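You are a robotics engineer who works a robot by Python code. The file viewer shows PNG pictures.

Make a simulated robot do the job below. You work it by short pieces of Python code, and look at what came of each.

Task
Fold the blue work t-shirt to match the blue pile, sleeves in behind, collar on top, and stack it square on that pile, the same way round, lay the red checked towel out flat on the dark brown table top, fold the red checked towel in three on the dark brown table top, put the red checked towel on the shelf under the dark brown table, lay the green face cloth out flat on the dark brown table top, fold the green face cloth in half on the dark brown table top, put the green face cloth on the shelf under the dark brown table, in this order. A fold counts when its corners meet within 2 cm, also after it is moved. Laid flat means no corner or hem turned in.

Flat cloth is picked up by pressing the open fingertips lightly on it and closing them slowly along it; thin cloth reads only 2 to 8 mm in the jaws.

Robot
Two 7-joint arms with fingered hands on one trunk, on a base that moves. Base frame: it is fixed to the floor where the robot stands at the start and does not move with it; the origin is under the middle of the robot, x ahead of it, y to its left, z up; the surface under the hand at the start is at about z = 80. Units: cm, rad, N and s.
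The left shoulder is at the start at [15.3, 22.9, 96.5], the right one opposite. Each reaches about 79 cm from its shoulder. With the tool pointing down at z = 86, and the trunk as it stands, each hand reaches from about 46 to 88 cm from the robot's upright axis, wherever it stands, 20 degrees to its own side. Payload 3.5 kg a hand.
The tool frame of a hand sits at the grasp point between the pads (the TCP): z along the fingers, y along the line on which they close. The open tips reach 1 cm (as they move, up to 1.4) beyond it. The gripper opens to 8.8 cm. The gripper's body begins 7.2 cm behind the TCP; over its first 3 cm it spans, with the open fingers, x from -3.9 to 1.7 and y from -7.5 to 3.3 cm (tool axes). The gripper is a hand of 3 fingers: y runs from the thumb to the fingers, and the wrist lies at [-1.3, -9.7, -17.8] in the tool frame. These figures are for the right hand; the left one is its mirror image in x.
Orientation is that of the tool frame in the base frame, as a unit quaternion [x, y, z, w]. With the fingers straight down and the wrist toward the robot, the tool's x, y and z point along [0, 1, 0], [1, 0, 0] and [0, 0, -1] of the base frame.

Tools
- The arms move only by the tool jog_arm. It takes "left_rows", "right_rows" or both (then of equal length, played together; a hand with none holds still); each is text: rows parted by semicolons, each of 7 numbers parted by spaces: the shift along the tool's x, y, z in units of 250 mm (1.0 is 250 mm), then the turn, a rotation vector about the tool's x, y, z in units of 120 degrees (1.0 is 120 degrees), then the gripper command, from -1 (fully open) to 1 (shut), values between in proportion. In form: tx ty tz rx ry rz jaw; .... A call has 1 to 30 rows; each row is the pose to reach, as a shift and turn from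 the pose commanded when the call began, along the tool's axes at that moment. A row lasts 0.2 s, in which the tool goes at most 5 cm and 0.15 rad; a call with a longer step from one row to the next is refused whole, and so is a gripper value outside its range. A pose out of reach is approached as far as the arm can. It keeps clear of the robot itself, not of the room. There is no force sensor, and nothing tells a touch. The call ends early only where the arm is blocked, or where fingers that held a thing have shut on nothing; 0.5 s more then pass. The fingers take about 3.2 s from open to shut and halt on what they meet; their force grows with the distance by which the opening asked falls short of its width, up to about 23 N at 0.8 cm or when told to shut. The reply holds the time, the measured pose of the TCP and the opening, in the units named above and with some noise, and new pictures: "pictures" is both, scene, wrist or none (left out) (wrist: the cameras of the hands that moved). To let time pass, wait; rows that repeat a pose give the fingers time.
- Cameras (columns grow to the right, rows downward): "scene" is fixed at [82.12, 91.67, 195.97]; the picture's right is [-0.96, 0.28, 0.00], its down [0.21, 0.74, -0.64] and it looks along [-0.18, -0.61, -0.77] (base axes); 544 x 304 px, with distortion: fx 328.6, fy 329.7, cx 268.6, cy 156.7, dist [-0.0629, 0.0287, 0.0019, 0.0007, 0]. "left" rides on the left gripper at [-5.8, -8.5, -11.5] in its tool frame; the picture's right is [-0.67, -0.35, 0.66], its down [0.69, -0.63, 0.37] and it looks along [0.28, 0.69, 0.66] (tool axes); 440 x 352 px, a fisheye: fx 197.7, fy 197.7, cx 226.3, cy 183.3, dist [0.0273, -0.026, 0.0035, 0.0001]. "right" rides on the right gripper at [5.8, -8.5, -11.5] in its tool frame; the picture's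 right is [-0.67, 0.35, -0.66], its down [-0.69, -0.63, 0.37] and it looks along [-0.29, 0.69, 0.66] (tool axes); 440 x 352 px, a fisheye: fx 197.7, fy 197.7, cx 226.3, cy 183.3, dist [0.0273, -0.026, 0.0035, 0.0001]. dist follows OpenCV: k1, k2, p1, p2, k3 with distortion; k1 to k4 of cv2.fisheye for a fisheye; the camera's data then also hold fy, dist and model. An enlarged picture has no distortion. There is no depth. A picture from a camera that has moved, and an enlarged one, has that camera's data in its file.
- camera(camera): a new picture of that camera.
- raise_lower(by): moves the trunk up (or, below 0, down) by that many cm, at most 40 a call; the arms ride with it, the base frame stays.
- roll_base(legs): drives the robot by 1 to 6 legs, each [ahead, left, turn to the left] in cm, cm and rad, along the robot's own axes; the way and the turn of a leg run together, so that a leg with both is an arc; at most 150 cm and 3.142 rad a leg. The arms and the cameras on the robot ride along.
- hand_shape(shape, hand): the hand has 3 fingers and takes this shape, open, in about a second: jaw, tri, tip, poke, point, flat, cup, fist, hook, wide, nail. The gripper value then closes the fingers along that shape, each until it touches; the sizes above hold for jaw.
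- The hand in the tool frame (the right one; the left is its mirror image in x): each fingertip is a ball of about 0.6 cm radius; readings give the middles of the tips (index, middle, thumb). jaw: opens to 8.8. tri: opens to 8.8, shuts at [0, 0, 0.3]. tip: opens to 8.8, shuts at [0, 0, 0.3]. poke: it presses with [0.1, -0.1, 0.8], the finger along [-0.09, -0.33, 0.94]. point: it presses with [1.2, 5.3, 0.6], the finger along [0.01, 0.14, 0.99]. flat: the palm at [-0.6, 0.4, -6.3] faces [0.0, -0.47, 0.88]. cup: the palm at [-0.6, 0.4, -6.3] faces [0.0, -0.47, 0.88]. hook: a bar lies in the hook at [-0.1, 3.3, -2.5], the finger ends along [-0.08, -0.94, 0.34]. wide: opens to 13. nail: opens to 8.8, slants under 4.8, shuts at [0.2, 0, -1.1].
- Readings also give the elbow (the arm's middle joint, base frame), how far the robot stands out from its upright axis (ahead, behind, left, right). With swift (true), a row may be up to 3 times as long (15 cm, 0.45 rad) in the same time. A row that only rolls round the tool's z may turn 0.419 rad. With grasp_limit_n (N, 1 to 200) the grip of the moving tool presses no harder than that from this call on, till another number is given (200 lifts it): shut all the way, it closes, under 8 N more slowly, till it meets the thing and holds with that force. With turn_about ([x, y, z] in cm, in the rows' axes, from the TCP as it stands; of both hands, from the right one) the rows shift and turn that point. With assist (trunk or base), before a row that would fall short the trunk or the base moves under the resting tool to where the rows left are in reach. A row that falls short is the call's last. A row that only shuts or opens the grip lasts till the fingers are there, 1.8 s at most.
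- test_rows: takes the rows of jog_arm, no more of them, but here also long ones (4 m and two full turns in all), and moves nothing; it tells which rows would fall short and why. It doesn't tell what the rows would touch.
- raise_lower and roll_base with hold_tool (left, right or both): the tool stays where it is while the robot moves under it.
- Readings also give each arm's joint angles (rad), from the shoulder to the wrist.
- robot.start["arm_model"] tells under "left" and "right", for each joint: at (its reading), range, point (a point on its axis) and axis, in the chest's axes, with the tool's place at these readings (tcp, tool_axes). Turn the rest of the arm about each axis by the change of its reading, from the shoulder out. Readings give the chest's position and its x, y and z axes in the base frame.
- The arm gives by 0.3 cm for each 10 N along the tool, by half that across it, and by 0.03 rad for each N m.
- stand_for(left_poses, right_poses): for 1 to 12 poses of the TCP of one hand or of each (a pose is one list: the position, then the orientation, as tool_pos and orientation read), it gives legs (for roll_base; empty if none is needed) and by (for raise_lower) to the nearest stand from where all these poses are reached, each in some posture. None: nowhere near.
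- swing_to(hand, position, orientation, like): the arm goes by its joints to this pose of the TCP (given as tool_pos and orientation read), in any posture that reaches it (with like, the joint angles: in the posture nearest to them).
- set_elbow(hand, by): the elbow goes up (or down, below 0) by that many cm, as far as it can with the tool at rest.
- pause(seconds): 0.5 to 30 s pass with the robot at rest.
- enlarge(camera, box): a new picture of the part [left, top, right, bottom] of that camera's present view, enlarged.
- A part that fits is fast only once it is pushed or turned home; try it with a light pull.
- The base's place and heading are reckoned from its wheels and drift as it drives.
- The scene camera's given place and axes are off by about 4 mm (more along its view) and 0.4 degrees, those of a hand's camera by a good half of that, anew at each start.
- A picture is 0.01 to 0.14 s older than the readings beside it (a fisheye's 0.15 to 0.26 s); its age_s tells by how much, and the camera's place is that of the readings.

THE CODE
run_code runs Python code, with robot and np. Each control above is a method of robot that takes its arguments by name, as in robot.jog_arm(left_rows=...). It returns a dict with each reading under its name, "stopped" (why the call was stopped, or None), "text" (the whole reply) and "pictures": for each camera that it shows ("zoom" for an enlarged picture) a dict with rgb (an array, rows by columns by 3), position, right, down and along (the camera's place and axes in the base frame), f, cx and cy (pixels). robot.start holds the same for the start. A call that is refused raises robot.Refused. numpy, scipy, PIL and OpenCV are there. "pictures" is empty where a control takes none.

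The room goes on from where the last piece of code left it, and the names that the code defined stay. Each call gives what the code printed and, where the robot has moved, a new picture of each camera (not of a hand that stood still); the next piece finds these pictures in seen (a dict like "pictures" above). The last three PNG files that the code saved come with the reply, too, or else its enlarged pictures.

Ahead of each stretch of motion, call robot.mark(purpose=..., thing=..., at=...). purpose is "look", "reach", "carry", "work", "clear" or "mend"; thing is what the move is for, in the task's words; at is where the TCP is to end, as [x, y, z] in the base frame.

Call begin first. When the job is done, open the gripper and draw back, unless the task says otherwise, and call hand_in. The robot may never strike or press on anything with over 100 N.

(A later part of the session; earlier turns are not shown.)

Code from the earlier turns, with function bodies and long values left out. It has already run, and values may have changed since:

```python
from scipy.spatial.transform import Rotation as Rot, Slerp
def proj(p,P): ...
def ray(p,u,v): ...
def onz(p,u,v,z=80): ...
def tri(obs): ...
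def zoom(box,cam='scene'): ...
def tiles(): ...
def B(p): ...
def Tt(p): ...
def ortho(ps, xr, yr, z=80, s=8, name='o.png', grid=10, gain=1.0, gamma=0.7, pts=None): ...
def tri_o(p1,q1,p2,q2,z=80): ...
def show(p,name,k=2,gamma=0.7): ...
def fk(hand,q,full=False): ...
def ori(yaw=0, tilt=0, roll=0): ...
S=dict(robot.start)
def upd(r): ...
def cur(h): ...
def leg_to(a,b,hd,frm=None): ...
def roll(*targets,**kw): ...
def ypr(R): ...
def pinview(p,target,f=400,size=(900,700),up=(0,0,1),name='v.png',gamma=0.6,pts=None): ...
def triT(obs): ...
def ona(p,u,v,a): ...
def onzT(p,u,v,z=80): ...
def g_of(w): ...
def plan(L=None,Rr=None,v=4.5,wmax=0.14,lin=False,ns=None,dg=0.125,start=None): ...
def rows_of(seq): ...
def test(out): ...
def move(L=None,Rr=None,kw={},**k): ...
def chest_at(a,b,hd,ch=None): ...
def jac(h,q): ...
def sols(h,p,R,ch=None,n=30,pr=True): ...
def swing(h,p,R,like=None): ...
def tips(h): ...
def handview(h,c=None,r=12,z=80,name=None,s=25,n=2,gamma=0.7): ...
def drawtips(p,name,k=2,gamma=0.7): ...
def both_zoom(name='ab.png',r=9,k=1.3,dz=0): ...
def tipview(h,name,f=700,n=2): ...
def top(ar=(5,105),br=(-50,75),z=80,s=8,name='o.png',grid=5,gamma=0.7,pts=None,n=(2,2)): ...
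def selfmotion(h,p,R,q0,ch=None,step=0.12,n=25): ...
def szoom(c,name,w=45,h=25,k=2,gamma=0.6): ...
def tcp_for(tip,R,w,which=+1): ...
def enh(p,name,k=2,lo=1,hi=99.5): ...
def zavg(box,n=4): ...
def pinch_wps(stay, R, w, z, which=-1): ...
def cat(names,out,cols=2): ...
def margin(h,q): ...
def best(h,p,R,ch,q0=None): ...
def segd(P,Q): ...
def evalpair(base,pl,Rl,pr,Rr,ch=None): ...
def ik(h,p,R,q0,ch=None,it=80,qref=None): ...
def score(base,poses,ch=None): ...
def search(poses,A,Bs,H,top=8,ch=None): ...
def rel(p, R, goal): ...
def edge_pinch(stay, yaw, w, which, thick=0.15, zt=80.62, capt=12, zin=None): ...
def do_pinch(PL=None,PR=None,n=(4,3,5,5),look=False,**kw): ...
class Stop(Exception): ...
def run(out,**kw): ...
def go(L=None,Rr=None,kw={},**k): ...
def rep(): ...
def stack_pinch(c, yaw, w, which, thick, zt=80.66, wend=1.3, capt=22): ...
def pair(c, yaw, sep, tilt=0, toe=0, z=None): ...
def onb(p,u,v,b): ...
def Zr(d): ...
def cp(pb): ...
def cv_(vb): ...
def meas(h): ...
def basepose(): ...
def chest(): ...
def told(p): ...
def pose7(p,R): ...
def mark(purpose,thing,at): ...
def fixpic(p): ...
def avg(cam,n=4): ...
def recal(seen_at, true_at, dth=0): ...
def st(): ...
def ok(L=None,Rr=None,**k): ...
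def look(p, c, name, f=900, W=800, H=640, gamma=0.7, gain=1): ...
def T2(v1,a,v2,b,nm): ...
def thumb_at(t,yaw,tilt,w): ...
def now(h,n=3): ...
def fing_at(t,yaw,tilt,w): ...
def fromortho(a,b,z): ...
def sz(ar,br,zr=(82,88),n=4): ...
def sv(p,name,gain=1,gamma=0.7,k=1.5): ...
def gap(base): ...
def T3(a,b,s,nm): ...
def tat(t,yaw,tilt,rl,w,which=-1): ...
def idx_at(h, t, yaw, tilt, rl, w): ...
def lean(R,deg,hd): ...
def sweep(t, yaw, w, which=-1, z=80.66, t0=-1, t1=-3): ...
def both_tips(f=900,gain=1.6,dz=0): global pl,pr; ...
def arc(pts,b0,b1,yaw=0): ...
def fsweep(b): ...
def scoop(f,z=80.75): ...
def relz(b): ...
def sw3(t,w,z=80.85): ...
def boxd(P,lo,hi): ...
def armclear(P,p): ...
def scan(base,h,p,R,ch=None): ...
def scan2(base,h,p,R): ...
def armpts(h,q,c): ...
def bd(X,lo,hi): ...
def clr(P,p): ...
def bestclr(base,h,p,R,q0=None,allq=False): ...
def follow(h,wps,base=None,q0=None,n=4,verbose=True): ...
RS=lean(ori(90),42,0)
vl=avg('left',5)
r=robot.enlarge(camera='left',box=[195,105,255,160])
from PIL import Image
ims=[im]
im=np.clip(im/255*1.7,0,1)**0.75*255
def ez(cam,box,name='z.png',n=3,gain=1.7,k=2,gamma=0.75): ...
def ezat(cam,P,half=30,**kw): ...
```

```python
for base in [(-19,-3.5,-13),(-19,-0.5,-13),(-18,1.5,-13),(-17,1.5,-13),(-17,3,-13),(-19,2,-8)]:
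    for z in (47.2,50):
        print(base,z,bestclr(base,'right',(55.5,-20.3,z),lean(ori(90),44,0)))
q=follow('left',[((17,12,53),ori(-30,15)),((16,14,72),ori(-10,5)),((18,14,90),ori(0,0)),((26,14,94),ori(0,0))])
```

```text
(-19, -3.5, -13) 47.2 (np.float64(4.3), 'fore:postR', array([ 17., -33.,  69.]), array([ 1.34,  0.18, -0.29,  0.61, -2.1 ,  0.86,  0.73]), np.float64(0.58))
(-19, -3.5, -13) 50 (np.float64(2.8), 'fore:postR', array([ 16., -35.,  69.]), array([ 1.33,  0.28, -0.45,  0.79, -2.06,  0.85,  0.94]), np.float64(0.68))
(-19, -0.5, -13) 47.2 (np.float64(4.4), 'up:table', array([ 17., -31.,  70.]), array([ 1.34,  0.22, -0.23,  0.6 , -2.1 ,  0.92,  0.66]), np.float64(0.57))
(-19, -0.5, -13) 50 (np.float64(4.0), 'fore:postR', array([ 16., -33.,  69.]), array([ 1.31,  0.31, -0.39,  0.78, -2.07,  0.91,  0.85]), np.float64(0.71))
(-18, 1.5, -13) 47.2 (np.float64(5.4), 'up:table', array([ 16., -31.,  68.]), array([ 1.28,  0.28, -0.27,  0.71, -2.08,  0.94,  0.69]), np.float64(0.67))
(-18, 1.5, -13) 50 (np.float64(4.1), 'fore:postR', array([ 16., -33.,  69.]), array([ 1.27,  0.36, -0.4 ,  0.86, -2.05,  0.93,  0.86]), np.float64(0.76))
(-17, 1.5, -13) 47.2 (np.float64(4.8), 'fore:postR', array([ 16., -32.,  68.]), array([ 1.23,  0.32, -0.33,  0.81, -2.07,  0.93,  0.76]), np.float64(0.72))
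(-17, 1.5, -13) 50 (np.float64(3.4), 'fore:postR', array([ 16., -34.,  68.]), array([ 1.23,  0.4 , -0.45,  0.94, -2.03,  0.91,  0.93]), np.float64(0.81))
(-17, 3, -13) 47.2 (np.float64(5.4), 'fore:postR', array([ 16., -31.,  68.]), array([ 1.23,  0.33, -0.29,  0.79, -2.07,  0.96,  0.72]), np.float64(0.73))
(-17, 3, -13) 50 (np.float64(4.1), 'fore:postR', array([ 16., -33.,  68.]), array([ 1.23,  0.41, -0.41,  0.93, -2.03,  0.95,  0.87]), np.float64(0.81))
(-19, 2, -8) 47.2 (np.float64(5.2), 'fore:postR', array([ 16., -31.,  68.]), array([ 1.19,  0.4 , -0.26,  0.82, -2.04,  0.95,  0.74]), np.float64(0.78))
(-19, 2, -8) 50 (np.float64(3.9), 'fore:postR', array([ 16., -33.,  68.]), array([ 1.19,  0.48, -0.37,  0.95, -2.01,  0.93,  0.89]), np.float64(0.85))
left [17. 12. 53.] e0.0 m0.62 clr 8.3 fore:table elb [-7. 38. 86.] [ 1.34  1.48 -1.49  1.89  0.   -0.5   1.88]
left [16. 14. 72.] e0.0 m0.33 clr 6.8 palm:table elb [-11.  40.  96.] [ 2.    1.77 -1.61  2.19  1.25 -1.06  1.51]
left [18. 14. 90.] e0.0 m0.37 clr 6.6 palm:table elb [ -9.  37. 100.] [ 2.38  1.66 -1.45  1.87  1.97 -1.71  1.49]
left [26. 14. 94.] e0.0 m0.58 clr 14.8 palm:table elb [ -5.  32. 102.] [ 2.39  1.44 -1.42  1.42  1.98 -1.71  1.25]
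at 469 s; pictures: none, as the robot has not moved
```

```python
RS=lean(ori(90),44,0)
mark('reach','red checked towel',(37.2,-20.3,47.3))
r=go(L=[((16.5,12,53),ori(-30,15),3.8),((15.5,14,72),ori(-10,5),3.8),((17,14,90),ori(0,0),3.8),((25,14,94),ori(0,0),3.8)],
     Rr=[((25,-22,53.3),RS,8.8),((23.8,-24.5,52.3),RS,8.8),((23.2,-25.5,52),RS,8.8),((23.2,-25.5,52),RS,8.8)])
upd(robot.hand_shape(shape='wide',hand='right'))
e=Tt(cp(S['right_elbow'])); print(e)
upd(robot.set_elbow(hand='right',by=float(69.5-e[2])))
rep()
for h in ['left','right']:
    print(h, np.round(Tt(cp(S[h+'_elbow'])),1), S[h+'_joint angles'])
print(S['right_fingertips'], basepose())
```

```text
16 rows; err {'left': array([ 0.07, -0.01, -0.05]), 'right': array([ 0.02,  0.02, -0.1 ])} w {'left': 3.71, 'right': 8.19}
[-11.98009023 -43.09074197  80.8       ]
   left [25.08 13.99 93.95] cmd z 94.00 ytr [ 0.   0.  -0.2] tipz [93.55 93.57 93.6 ] [[-0.55, 2.49, 0.4], [0.93, 2.49, 0.38], [-0.01, -2.64, 0.35]] w 3.71
   right [ 23.17 -25.48  51.83] cmd z 52.00 ytr [ 90.   -0.  -43.7] tipz [52.31 53.32 52.84] [[0.53, 7.03, -1.18], [-0.97, 7.14, -1.14], [-0.07, -7.11, -1.32]] w 12.99
left [ -5.5  32.6 101.2] [2.34, 1.449, -1.335, 1.456, 1.976, -1.763, 1.297]
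right [-16.8 -39.3  69.5] [1.274, 0.419, -0.452, 0.942, -2.042, 0.942, 0.953]
[[0.53, 7.03, -1.18], [-0.97, 7.14, -1.14], [-0.07, -7.11, -1.32]] [-50.29286989  -3.71640624 -12.94311229]
at 476 s; pictures: scene, right, left
```

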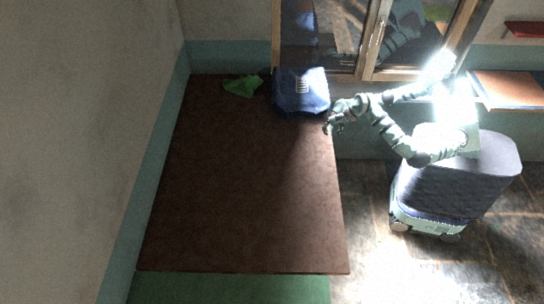

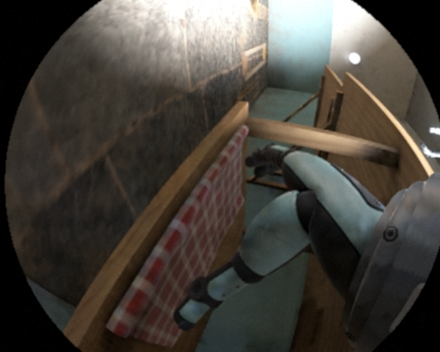

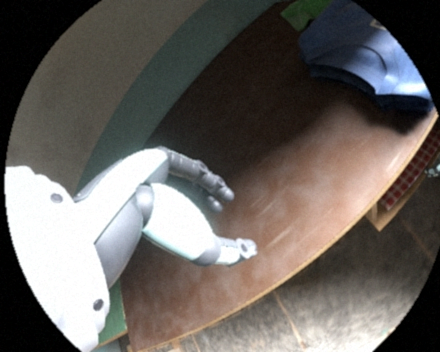

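```python
roll((-36.0,1.5,-13))
rep(); print(np.round(tips('right'),2))
vr=avg('right',3)
ortho([vr],(15,62),(-45,5),z=47.6,s=14,name='b.png',grid=5,gain=1.6)
```

```text
roll [[12.76, 8.29, -0.001]] stopped None base [-36.5   2.1 -13. ]
   left [39.3  19.38 94.01] cmd z 0.00 ytr [ 0.   0.  -0.2] tipz [93.61 93.63 93.66] [[-0.55, 2.49, 0.4], [0.93, 2.49, 0.38], [-0.01, -2.64, 0.35]] w 3.71
   right [ 37.53 -20.14  51.9 ] cmd z 0.00 ytr [ 89.9  -0.1 -43.8] tipz [52.37 53.38 52.92] [[0.53, 7.03, -1.18], [-0.97, 7.14, -1.14], [-0.07, -7.11, -1.32]] w 12.99
[[ 36.34 -13.11  52.37]
 [ 37.45 -13.    53.38]
 [ 36.66 -27.25  52.92]]
at 478 s; pictures: scene, right, left, b.png
```

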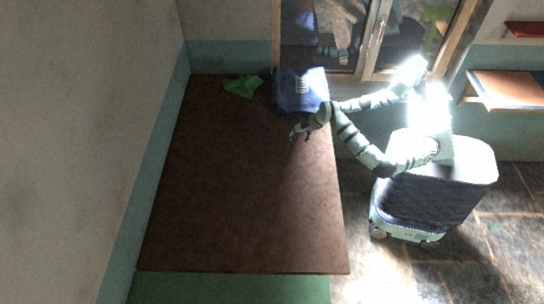

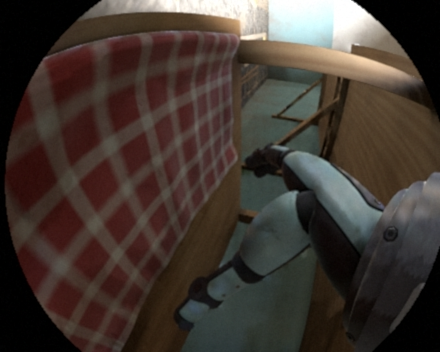

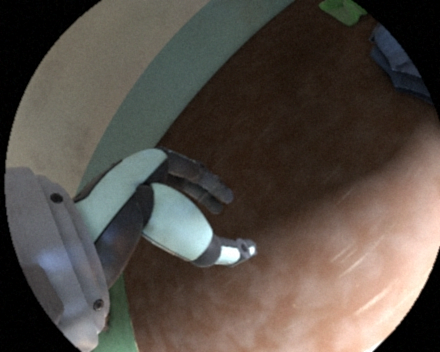

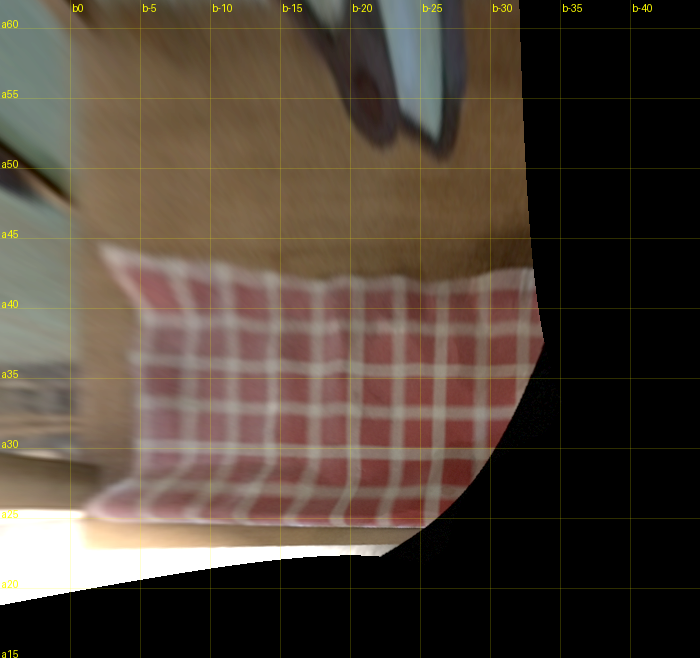

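```python
RS2=Rot.from_euler('x',2.2,degrees=True).as_matrix()@RS
t0=np.array(S['right_fingertips'])
print((RS2@t0.T).T)
r=go(Rr=[((37.9,-20.2,48.3),RS2,8.8),((37.9,-20.2,47.05),RS2,8.8)],ns=[2,3],lin=True)
rep(); print(np.round(tips('right'),2)); print(Tt(cp(S['right_elbow'])),S['right_joint angles'])
vr=avg('right',3); sv(vr,'r.png',gain=1.8,k=2)
```

```text
[[-1.20094697  7.00636712  0.75016405]
 [-0.09415094  7.07739098  1.76685384]
 [-0.86659526 -7.1430763   0.72448158]]
5 rows; err {'right': array([ 0.06,  0.01, -0.03])} w {'right': 12.99}
   left [39.33 19.4  93.95] cmd z 0.00 ytr [ 0.   0.  -0.2] tipz [93.55 93.57 93.6 ] [[-0.55, 2.49, 0.4], [0.93, 2.49, 0.38], [-0.01, -2.64, 0.35]] w 3.71
   right [ 37.96 -20.19  47.02] cmd z 47.05 ytr [ 90.   2. -44.] tipz [47.74 48.76 47.73] [[0.53, 7.03, -1.18], [-0.97, 7.14, -1.14], [-0.09, -7.03, -1.24]] w 12.99
[[ 36.76 -13.18  47.74]
 [ 37.87 -13.11  48.76]
 [ 37.17 -27.25  47.73]]
[ -1.06772148 -30.85921679  70.        ] [1.328, 0.314, -0.379, 0.609, -1.859, 0.901, 0.616]
at 480 s; pictures: scene, right, r.png
```

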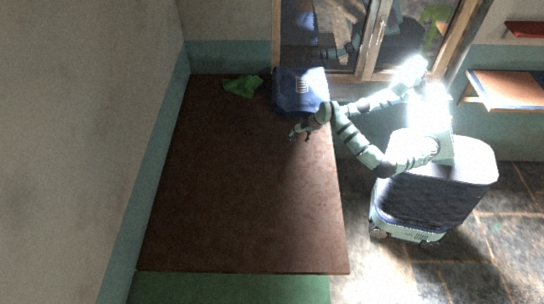

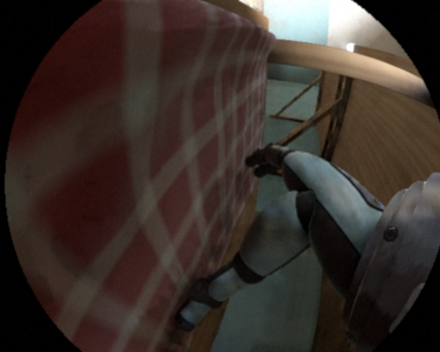

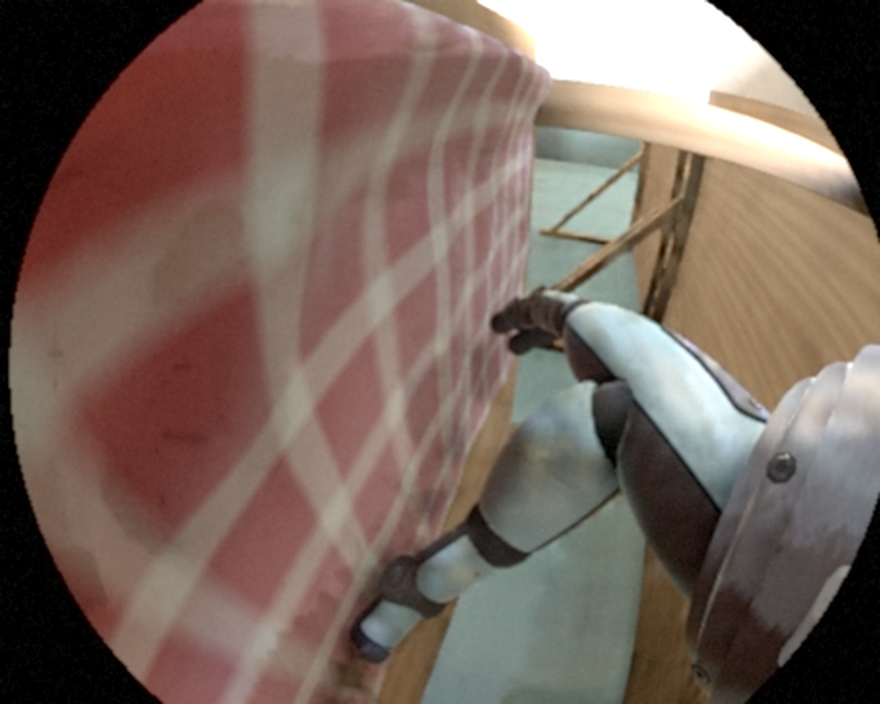

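```python
r=go(Rr=[((37.9,-20.2,46.75),RS2,8.8)],ns=[2],lin=True)
rep(); print(np.round(tips('right'),2))
ez('right',[215,125,295,205],name='a.png',gain=2.2,k=1.5); ez('right',[145,262,225,342],name='b.png',gain=2.2,k=1.5); cat(['a.png','b.png'],'c.png')
```

```text
2 rows; err {'right': array([0.09, 0.02, 0.13])} w {'right': 12.99}
   left [39.32 19.4  93.94] cmd z 0.00 ytr [ 0.   0.  -0.2] tipz [93.54 93.56 93.59] [[-0.55, 2.49, 0.4], [0.93, 2.49, 0.38], [-0.01, -2.64, 0.35]] w 3.71
   right [ 37.99 -20.18  46.88] cmd z 46.75 ytr [ 90.    1.9 -44. ] tipz [47.78 48.6  47.8 ] [[0.37, 7.01, -1.29], [-0.97, 7.14, -1.14], [-0.22, -7.11, -1.38]] w 12.99
[[ 36.83 -13.19  47.78]
 [ 37.9  -13.09  48.6 ]
 [ 37.18 -27.32  47.8 ]]
at 480 s; pictures: scene, c.png
```

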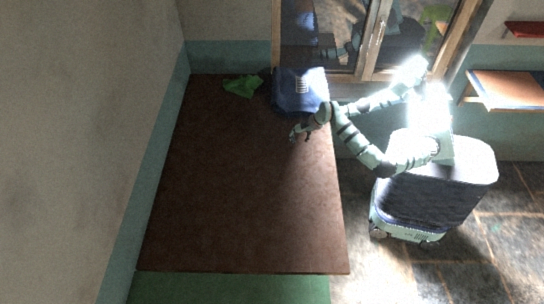

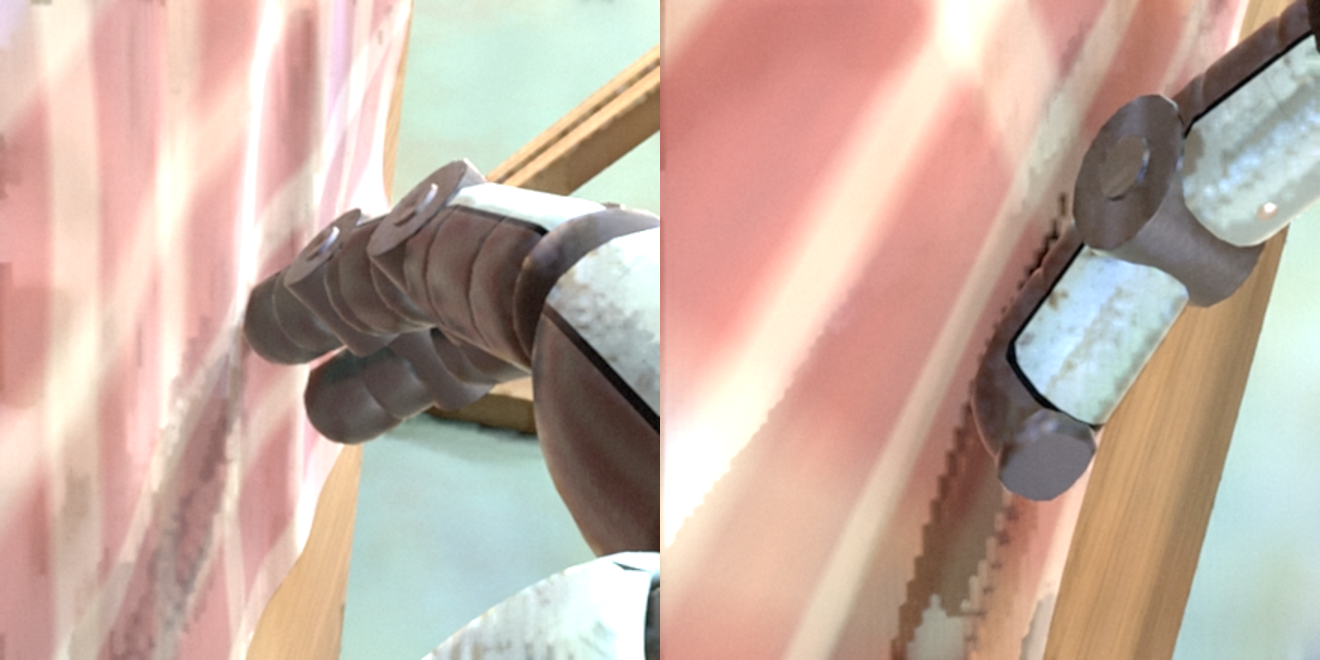

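```python
mark('carry','red checked towel',(56,-20.2,46.8))
v0=avg('right',2)
b=basepose(); roll((b[0]+6,b[1],b[2]))
rep(); print(np.round(tips('right'),2))
vr=avg('right',2); sv(v0,'a.png',gain=1.8,k=1.5); sv(vr,'b.png',gain=1.8,k=1.5); cat(['a.png','b.png'],'c.png')
```

```text
roll [[5.85, 1.35, 0.0]] stopped None base [-30.2   2.2 -12.8]
   left [45.28 19.46 93.97] cmd z 0.00 ytr [ 0.   0.  -0.2] tipz [93.57 93.59 93.62] [[-0.55, 2.49, 0.4], [0.93, 2.49, 0.38], [-0.01, -2.64, 0.35]] w 3.71
   right [ 44.1  -20.11  46.96] cmd z 0.00 ytr [ 90.1   1.7 -44. ] tipz [47.59 48.66 47.8 ] [[0.53, 6.99, -1.1], [-0.97, 7.14, -1.14], [-0.09, -7.11, -1.36]] w 12.99
[[ 42.94 -13.13  47.59]
 [ 43.99 -13.01  48.66]
 [ 43.23 -27.24  47.8 ]]
at 482 s; pictures: scene, right, left, c.png
```

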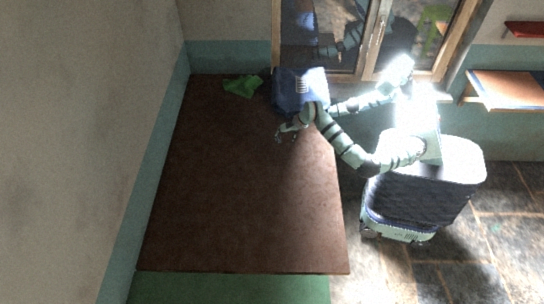

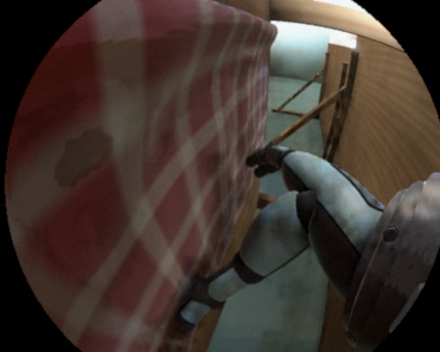

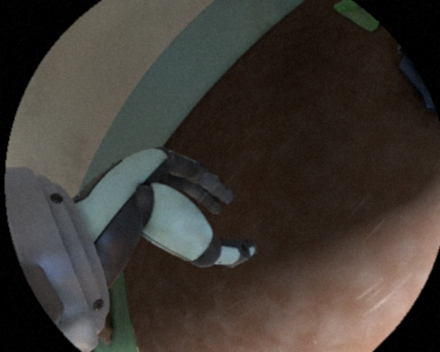

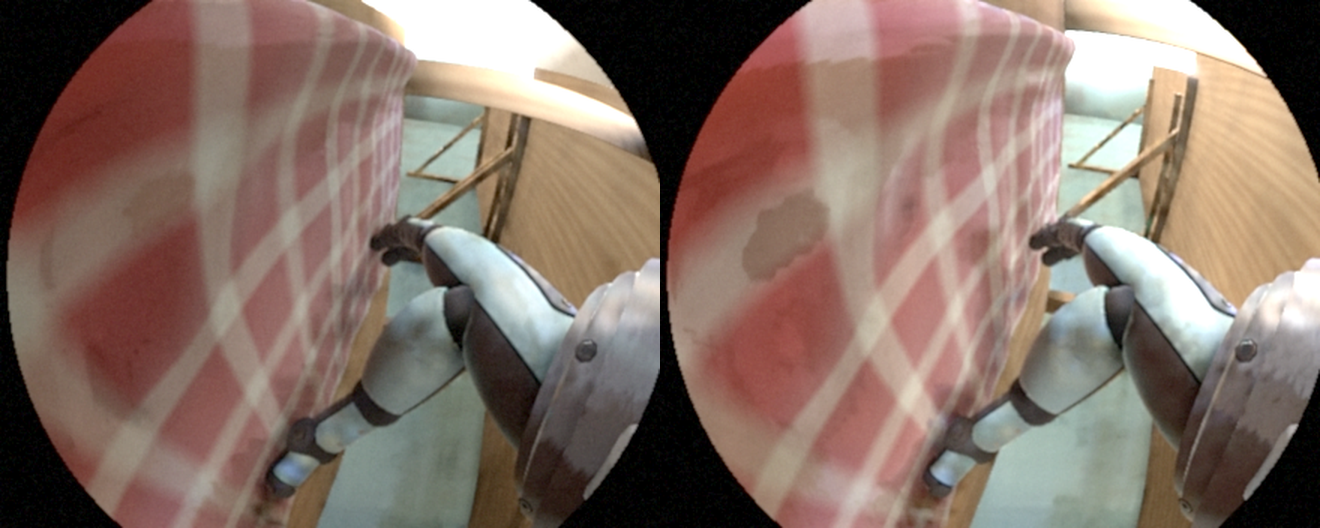

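```python
b=basepose(); roll((b[0]+11.5,b[1],b[2]))
rep(); print(np.round(tips('right'),2)); print(Tt(cp(S['right_elbow'])))
vr=avg('right',2); sv(v0,'a.png',gain=1.8,k=1.5); sv(vr,'b.png',gain=1.8,k=1.5); cat(['a.png','b.png'],'c.png')
```

```text
roll [[11.22, 2.54, 0.0]] stopped None base [-18.6   2.2 -12.5]
   left [56.87 19.65 93.97] cmd z 0.00 ytr [ 0.2  0.  -0.2] tipz [93.57 93.59 93.62] [[-0.55, 2.49, 0.4], [0.93, 2.49, 0.38], [-0.01, -2.64, 0.35]] w 3.71
   right [ 55.69 -19.93  47.04] cmd z 0.00 ytr [ 90.2   1.2 -43.9] tipz [47.62 48.69 47.82] [[0.53, 6.99, -1.1], [-0.97, 7.14, -1.14], [-0.02, -7.06, -1.28]] w 12.95
[[ 54.52 -12.95  47.62]
 [ 55.58 -12.82  48.69]
 [ 54.85 -27.01  47.82]]
[ 16.75593949 -30.5475926   70.2       ]
at 484 s; pictures: scene, right, left, c.png
```

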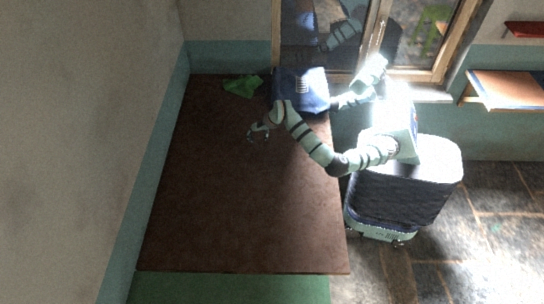

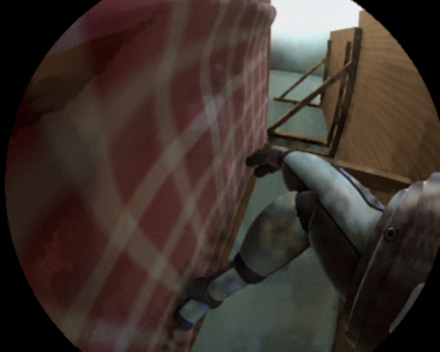

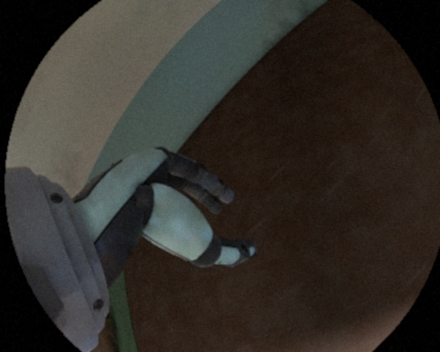

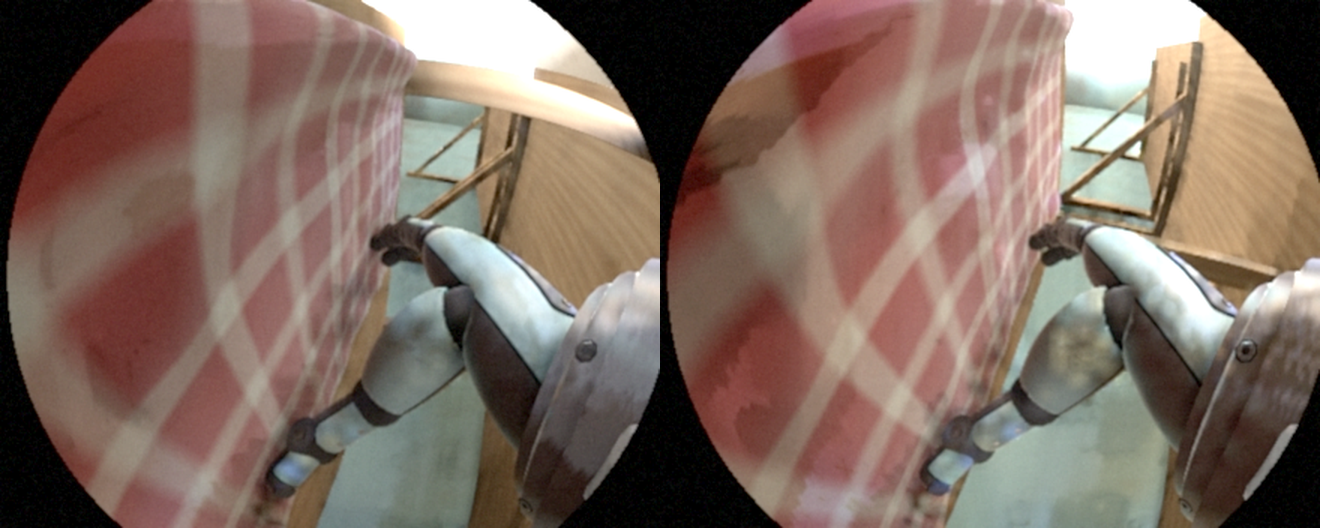

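```python
vr=avg('right',5)
ortho([vr],(33,66),(-40,3),z=47.5,s=22,name='b.png',grid=5,gain=2.2)
```

```text
at 484 s; pictures: b.png
```

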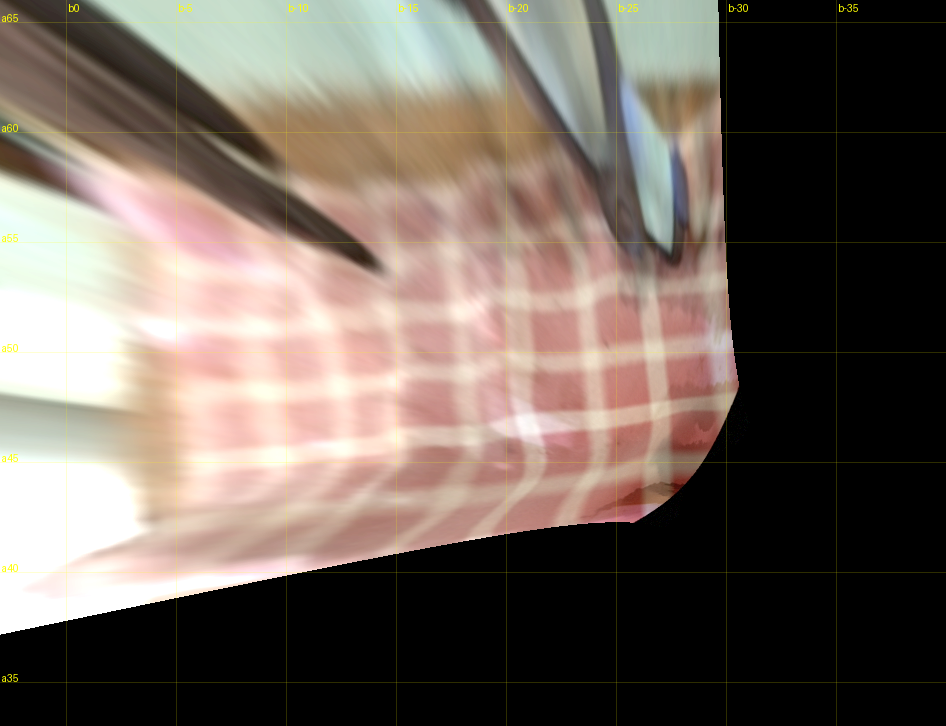

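```python
p,R=meas('right')[:2]; print(np.round(p,2), cur('right')[0])
th=np.array([54.85,-27.01,47.8])
pc=np.array([p[0],p[1],46.75]); Rc=Rot.from_euler('z',0.3,degrees=True).as_matrix()@RS2
def about(p,R,c,rv):
    M=Rot.from_rotvec(np.radians(rv)).as_matrix(); return c+M@(p-c), M@R
p1,R1=about(pc,Rc,th,[-1.6,0,0])
p2,R2=about(p1,R1,th,[0,0,-7.5])
print(p1,p2)
r=go(Rr=[(p1,R1,8.8),(p2,R2,8.8)],ns=[2,4],lin=True)
rep(); print(np.round(tips('right'),2)); print(Tt(cp(S['right_elbow'])))
vr=avg('right',5)
ortho([vr],(33,66),(-40,3),z=47.5,s=22,name='b.png',grid=5,gain=1.8)
```

```text
[ 55.69 -19.93  47.04] [ 55.69379115 -19.92603865  47.04      ]
[ 55.69379115 -19.9581183   46.55261357] [ 56.60702766 -20.12858497  46.55261357]
6 rows; err {'right': array([-0.05,  0.09,  0.36])} w {'right': 12.92}
   left [56.79 19.63 94.  ] cmd z 0.00 ytr [ 0.   0.  -0.2] tipz [93.6  93.62 93.65] [[-0.55, 2.49, 0.4], [0.93, 2.49, 0.38], [-0.01, -2.64, 0.35]] w 3.71
   right [ 56.56 -20.04  46.91] cmd z 46.55 ytr [ 83.3   0.9 -43.9] tipz [47.72 48.52 47.74] [[0.35, 7.13, -1.3], [-0.97, 7.14, -1.14], [-0.02, -7.06, -1.28]] w 12.92
[[ 56.25 -12.83  47.72]
 [ 57.3  -12.96  48.52]
 [ 54.87 -26.96  47.74]]
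[ 16.50444273 -29.993743    69.8       ]
at 485 s; pictures: scene, right, b.png
```

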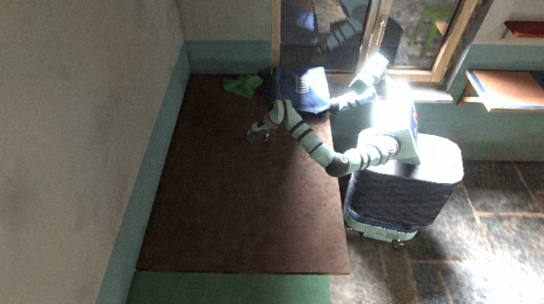

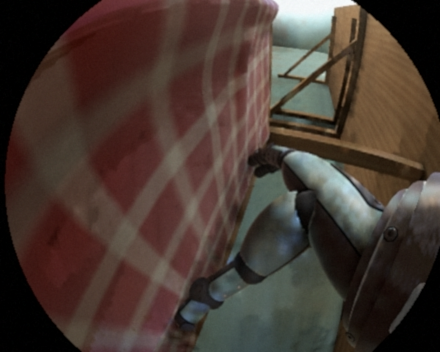

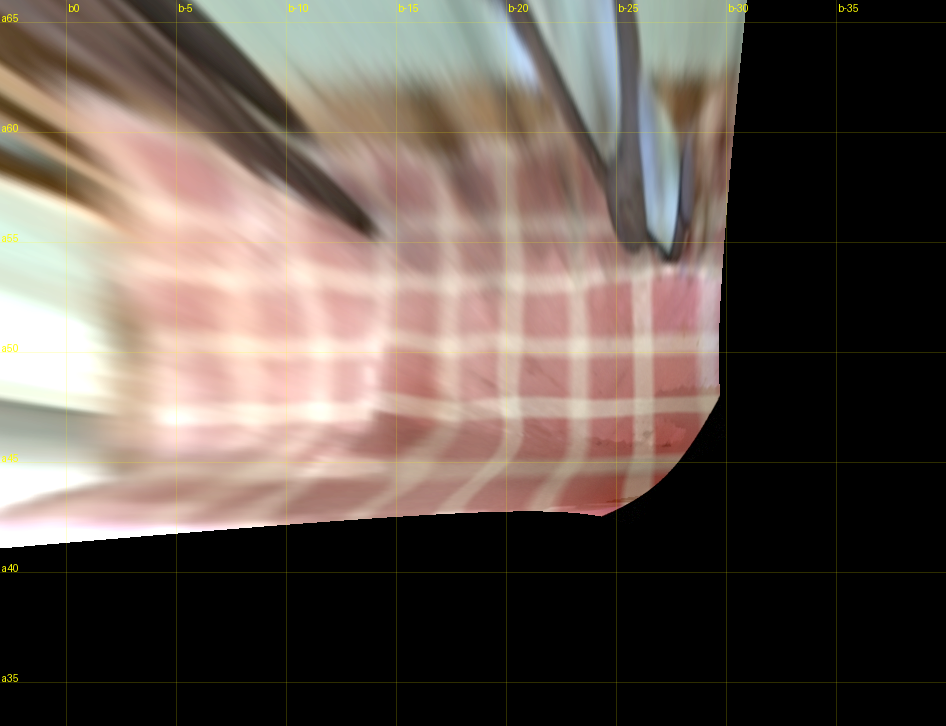

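```python
mark('clear','red checked towel',(20,-20,51))
r=go(Rr=[((56.4,-19.8,50.3),R2,8.8)],ns=[2],lin=True)
rep(); print(Tt(cp(S['right_elbow'])))
pS=ez('scene',[212,62,272,110],name='a.png',gain=1.5,k=2,n=4)
print(pS['rgb'].shape)
```

```text
2 rows; err {'right': array([-0.1 , -0.  ,  0.02])} w {'right': 12.99}
   left [56.87 19.63 93.99] cmd z 0.00 ytr [ 0.2  0.  -0.2] tipz [93.59 93.61 93.64] [[-0.55, 2.49, 0.4], [0.93, 2.49, 0.38], [-0.01, -2.64, 0.35]] w 3.71
   right [ 56.3  -19.8   50.32] cmd z 50.30 ytr [ 82.9   0.6 -43.9] tipz [50.77 51.88 51.02] [[0.68, 6.89, -1.19], [-0.97, 7.14, -1.14], [0.12, -7.08, -1.19]] w 12.99
[ 15.42997723 -32.55802143  69.3       ]
(307, 544, 3)
at 486 s; pictures: scene, right, a.png
```

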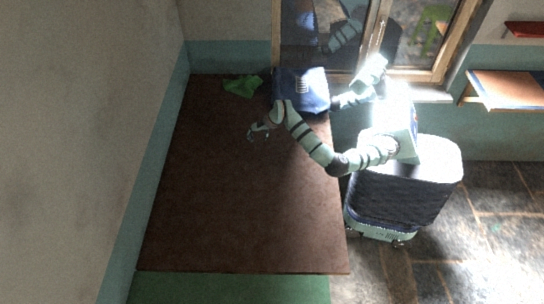

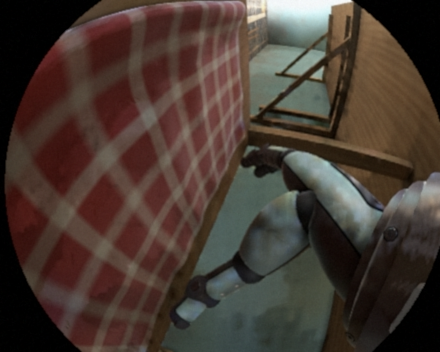

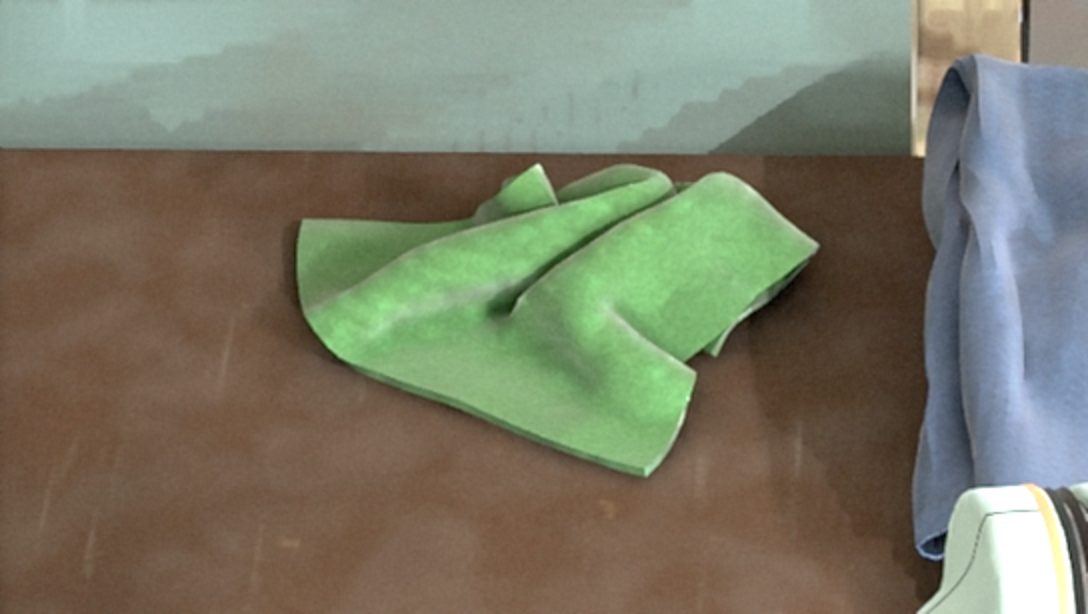

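```python
for nm,(u,v) in dict(A=(303,220),e1=(298,290),e2=(338,357),B=(647,473),e3=(695,373),e4=(610,310),e5=(685,360),C=(818,247),C2=(715,355),D=(540,165),f1=(722,173),f2=(640,166),g=(475,220)).items():
    print(nm,np.round(onzT(pS,u/2,v/2,80.4),1))
ortho([pS],(52,86),(-47,-16),z=80.5,s=24,name='b.png',grid=5,gain=1.5)
pL=ezat('left',(69,-33,81),half=40,name='a.png',gain=2.2,k=2)
```

```text
A [ 80.5 -40.2  80.4]
e1 [ 80.2 -35.2  80.4]
e2 [ 77.9 -30.7  80.4]
B [ 64.1 -23.3  80.4]
e3 [ 62.4 -29.9  80.4]
e4 [ 66.3 -34.1  80.4]
e5 [ 62.9 -30.8  80.4]
C [ 57.3 -38.7  80.4]
C2 [ 61.6 -31.1  80.4]
D [ 70.2 -44.4  80.4]
f1 [ 61.9 -44.   80.4]
f2 [ 65.6 -44.5  80.4]
g [ 72.8 -40.4  80.4]
at 486 s; pictures: b.png, a.png
```

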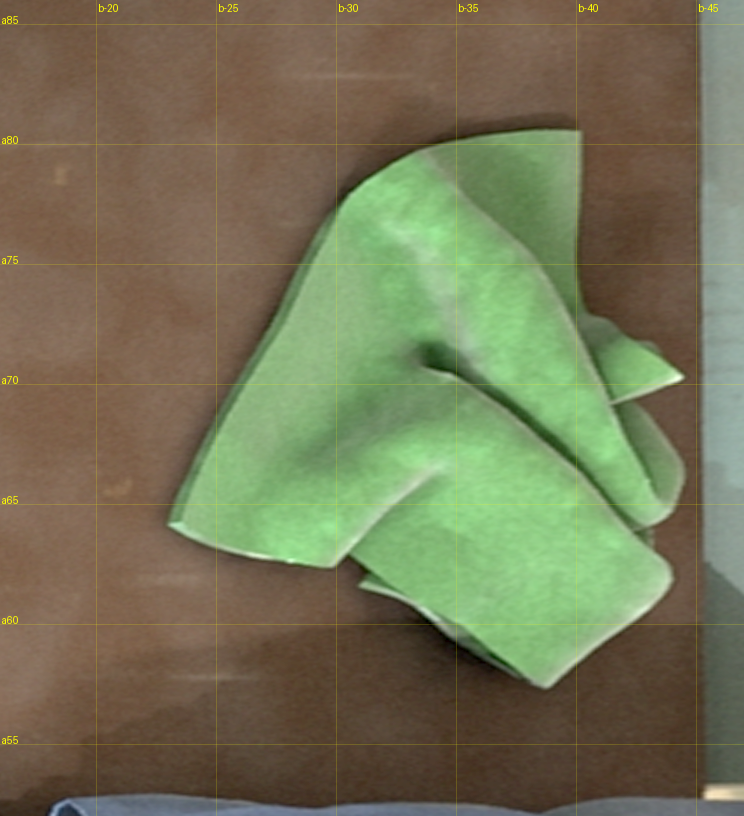

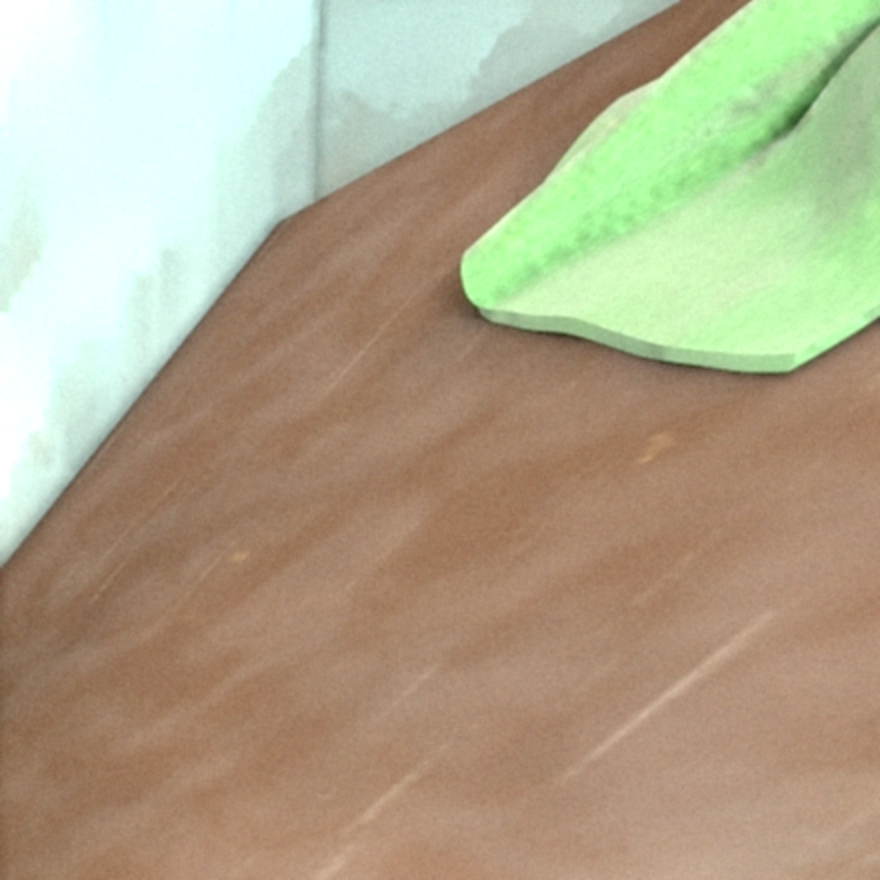

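```python
b=basepose(); roll((b[0]-35,b[1]+1,b[2]))
rep(); print(Tt(cp(S['right_elbow'])))
vr=avg('right',4)
ortho([vr],(20,66),(-45,5),z=47.5,s=16,name='b.png',grid=5,gain=1.8)
q=follow('right',[((17,-19,62),lean(ori(55,3),28,0)),((15.5,-18,78),lean(ori(25,3),10,0)),((16,-17,93),ori(5,0)),((22,-14,97),ori(0,0))],n=8)
```

```text
roll [[-34.38, -6.62, 0.0]] stopped None base [-53.6   2.9 -12.5]
   left [21.24 20.71 94.08] cmd z 0.00 ytr [0.2 0.2 0. ] tipz [93.69 93.71 93.72] [[-0.55, 2.49, 0.4], [0.93, 2.49, 0.38], [-0.01, -2.64, 0.35]] w 3.71
   right [ 20.79 -18.63  50.44] cmd z 0.00 ytr [ 83.1   0.7 -44.1] tipz [50.99 52.02 51.25] [[0.54, 7.0, -1.18], [-0.97, 7.14, -1.14], [0.06, -7.07, -1.3]] w 12.99
[-19.90911774 -31.23576316  69.3       ]
right [ 17. -19.  62.] e0.0 m0.45 clr 5.8 up:sill elb [-22. -36.  68.] [ 1.17  0.52 -0.34  1.44 -2.41  1.04  2.03]
right [ 15.5 -18.   78. ] e0.0 m0.00 clr 6.1 up:sill elb [-16. -37.  77.] [ 1.51  0.61 -0.39  1.62 -2.86  1.67  2.81]
right [ 16. -17.  93.] e0.0 m0.00 clr 9.0 palm:table elb [-12. -33.  94.] [ 2.09  0.64 -0.64  1.21 -2.86  2.08  2.96]
right [ 22. -14.  97.] e0.0 m0.00 clr 17.4 up:win elb [-12. -21. 102.] [ 2.43  0.33 -0.64  0.38 -2.85  1.79  2.87]
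at 488 s; pictures: scene, right, left, b.png
```

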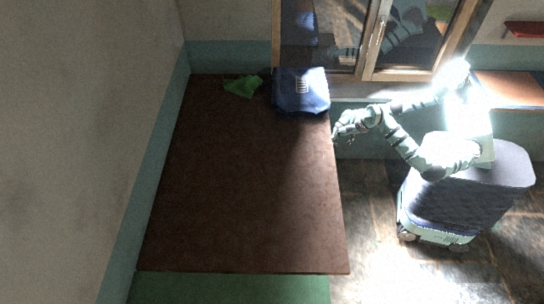

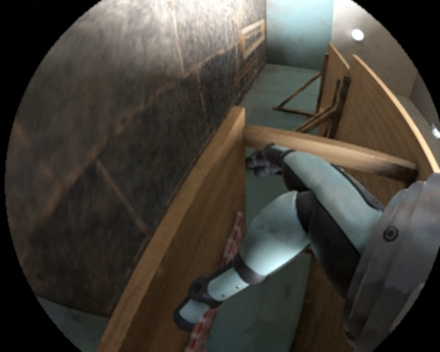

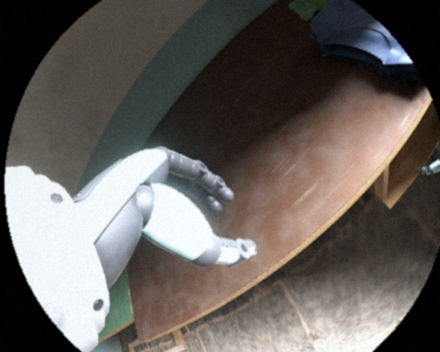

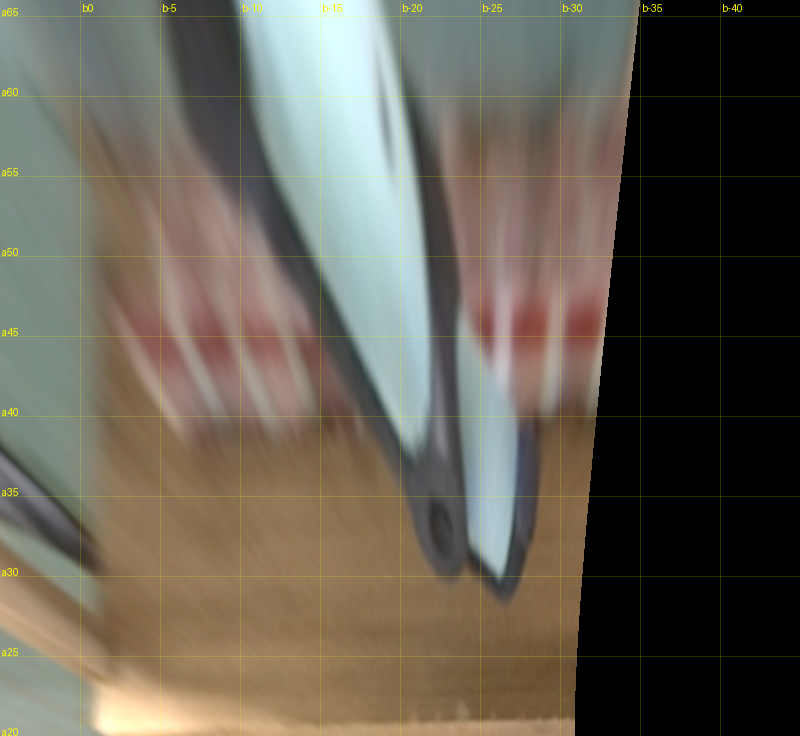

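```python
p,R=meas('right')[:2]
os_=bestclr(tuple(basepose()),'right',p,R,allq=True)
for o in os_: print(o)
qq=[o for o in os_ if 78<=o[2][2]<=80][0][3]
q=follow('right',[((17,-17,60),lean(ori(55,3),28,0)),((15.5,-16,76),lean(ori(25,3),10,0)),((16,-15,91),ori(5,0)),((20,-13,95),ori(0,0))],q0=qq,n=8)
```

```text
(np.float64(9.7), 'up:sill', array([-20., -32.,  69.]), array([ 1.26,  0.39, -0.47,  0.92, -2.08,  0.79,  1.12]), np.float64(0.78))
(np.float64(13.7), 'fore:sill', array([-20., -26.,  66.]), array([ 1.21,  0.13,  0.09,  0.92, -2.59,  1.08,  0.84]), np.float64(0.27))
(np.float64(12.4), 'up:sill', array([-20., -28.,  67.]), array([ 1.21,  0.22, -0.1 ,  0.92, -2.43,  0.99,  0.94]), np.float64(0.44))
(np.float64(10.8), 'up:sill', array([-20., -30.,  68.]), array([ 1.23,  0.31, -0.29,  0.92, -2.26,  0.9 ,  1.03]), np.float64(0.6))
(np.float64(9.2), 'up:sill', array([-19., -33.,  70.]), array([ 1.3 ,  0.46, -0.66,  0.92, -1.91,  0.69,  1.18]), np.float64(0.86))
(np.float64(9.3), 'up:sill', array([-18., -35.,  72.]), array([ 1.36,  0.52, -0.84,  0.93, -1.72,  0.58,  1.22]), np.float64(0.89))
(np.float64(10.0), 'up:sill', array([-18., -35.,  73.]), array([ 1.42,  0.57, -1.02,  0.93, -1.52,  0.49,  1.23]), np.float64(0.89))
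(np.float64(11.0), 'up:sill', array([-17., -36.,  75.]), array([ 1.49,  0.61, -1.19,  0.93, -1.3 ,  0.4 ,  1.2 ]), np.float64(0.9))
(np.float64(11.7), 'fore:sill', array([-16., -36.,  76.]), array([ 1.54,  0.62, -1.33,  0.93, -1.07,  0.33,  1.12]), np.float64(0.9))
(np.float64(12.1), 'fore:sill', array([-16., -36.,  77.]), array([ 1.59,  0.63, -1.45,  0.93, -0.84,  0.28,  1.01]), np.float64(0.9))
(np.float64(12.3), 'fore:sill', array([-15., -36.,  78.]), array([ 1.63,  0.64, -1.55,  0.93, -0.6 ,  0.25,  0.86]), np.float64(0.9))
(np.float64(12.5), 'fore:sill', array([-15., -36.,  79.]), array([ 1.67,  0.64, -1.63,  0.93, -0.36,  0.24,  0.7 ]), np.float64(0.9))
right [ 17. -17.  60.] e0.0 m0.77 clr 8.8 up:win elb [-16. -41.  88.] [ 1.91  0.89 -1.8   1.44 -0.18 -0.08  1.44]
right [ 15.5 -16.   76. ] e0.0 m0.02 clr 7.5 palm:table elb [-18. -30. 109.] [ 2.77  0.7  -2.55  1.63  0.7  -0.09  1.86]
right [ 16. -15.  91.] e0.0 m0.01 clr 8.2 palm:table elb [-19. -29. 111.] [ 2.86  0.71 -2.25  1.25  2.45 -0.96  0.82]
right [ 20. -13.  95.] e0.0 m0.11 clr 16.7 palm:table elb [-16. -24. 109.] [ 2.77  0.51 -2.18  0.8   2.62 -1.22  0.82]
at 488 s; pictures: none, as the robot has not moved
```

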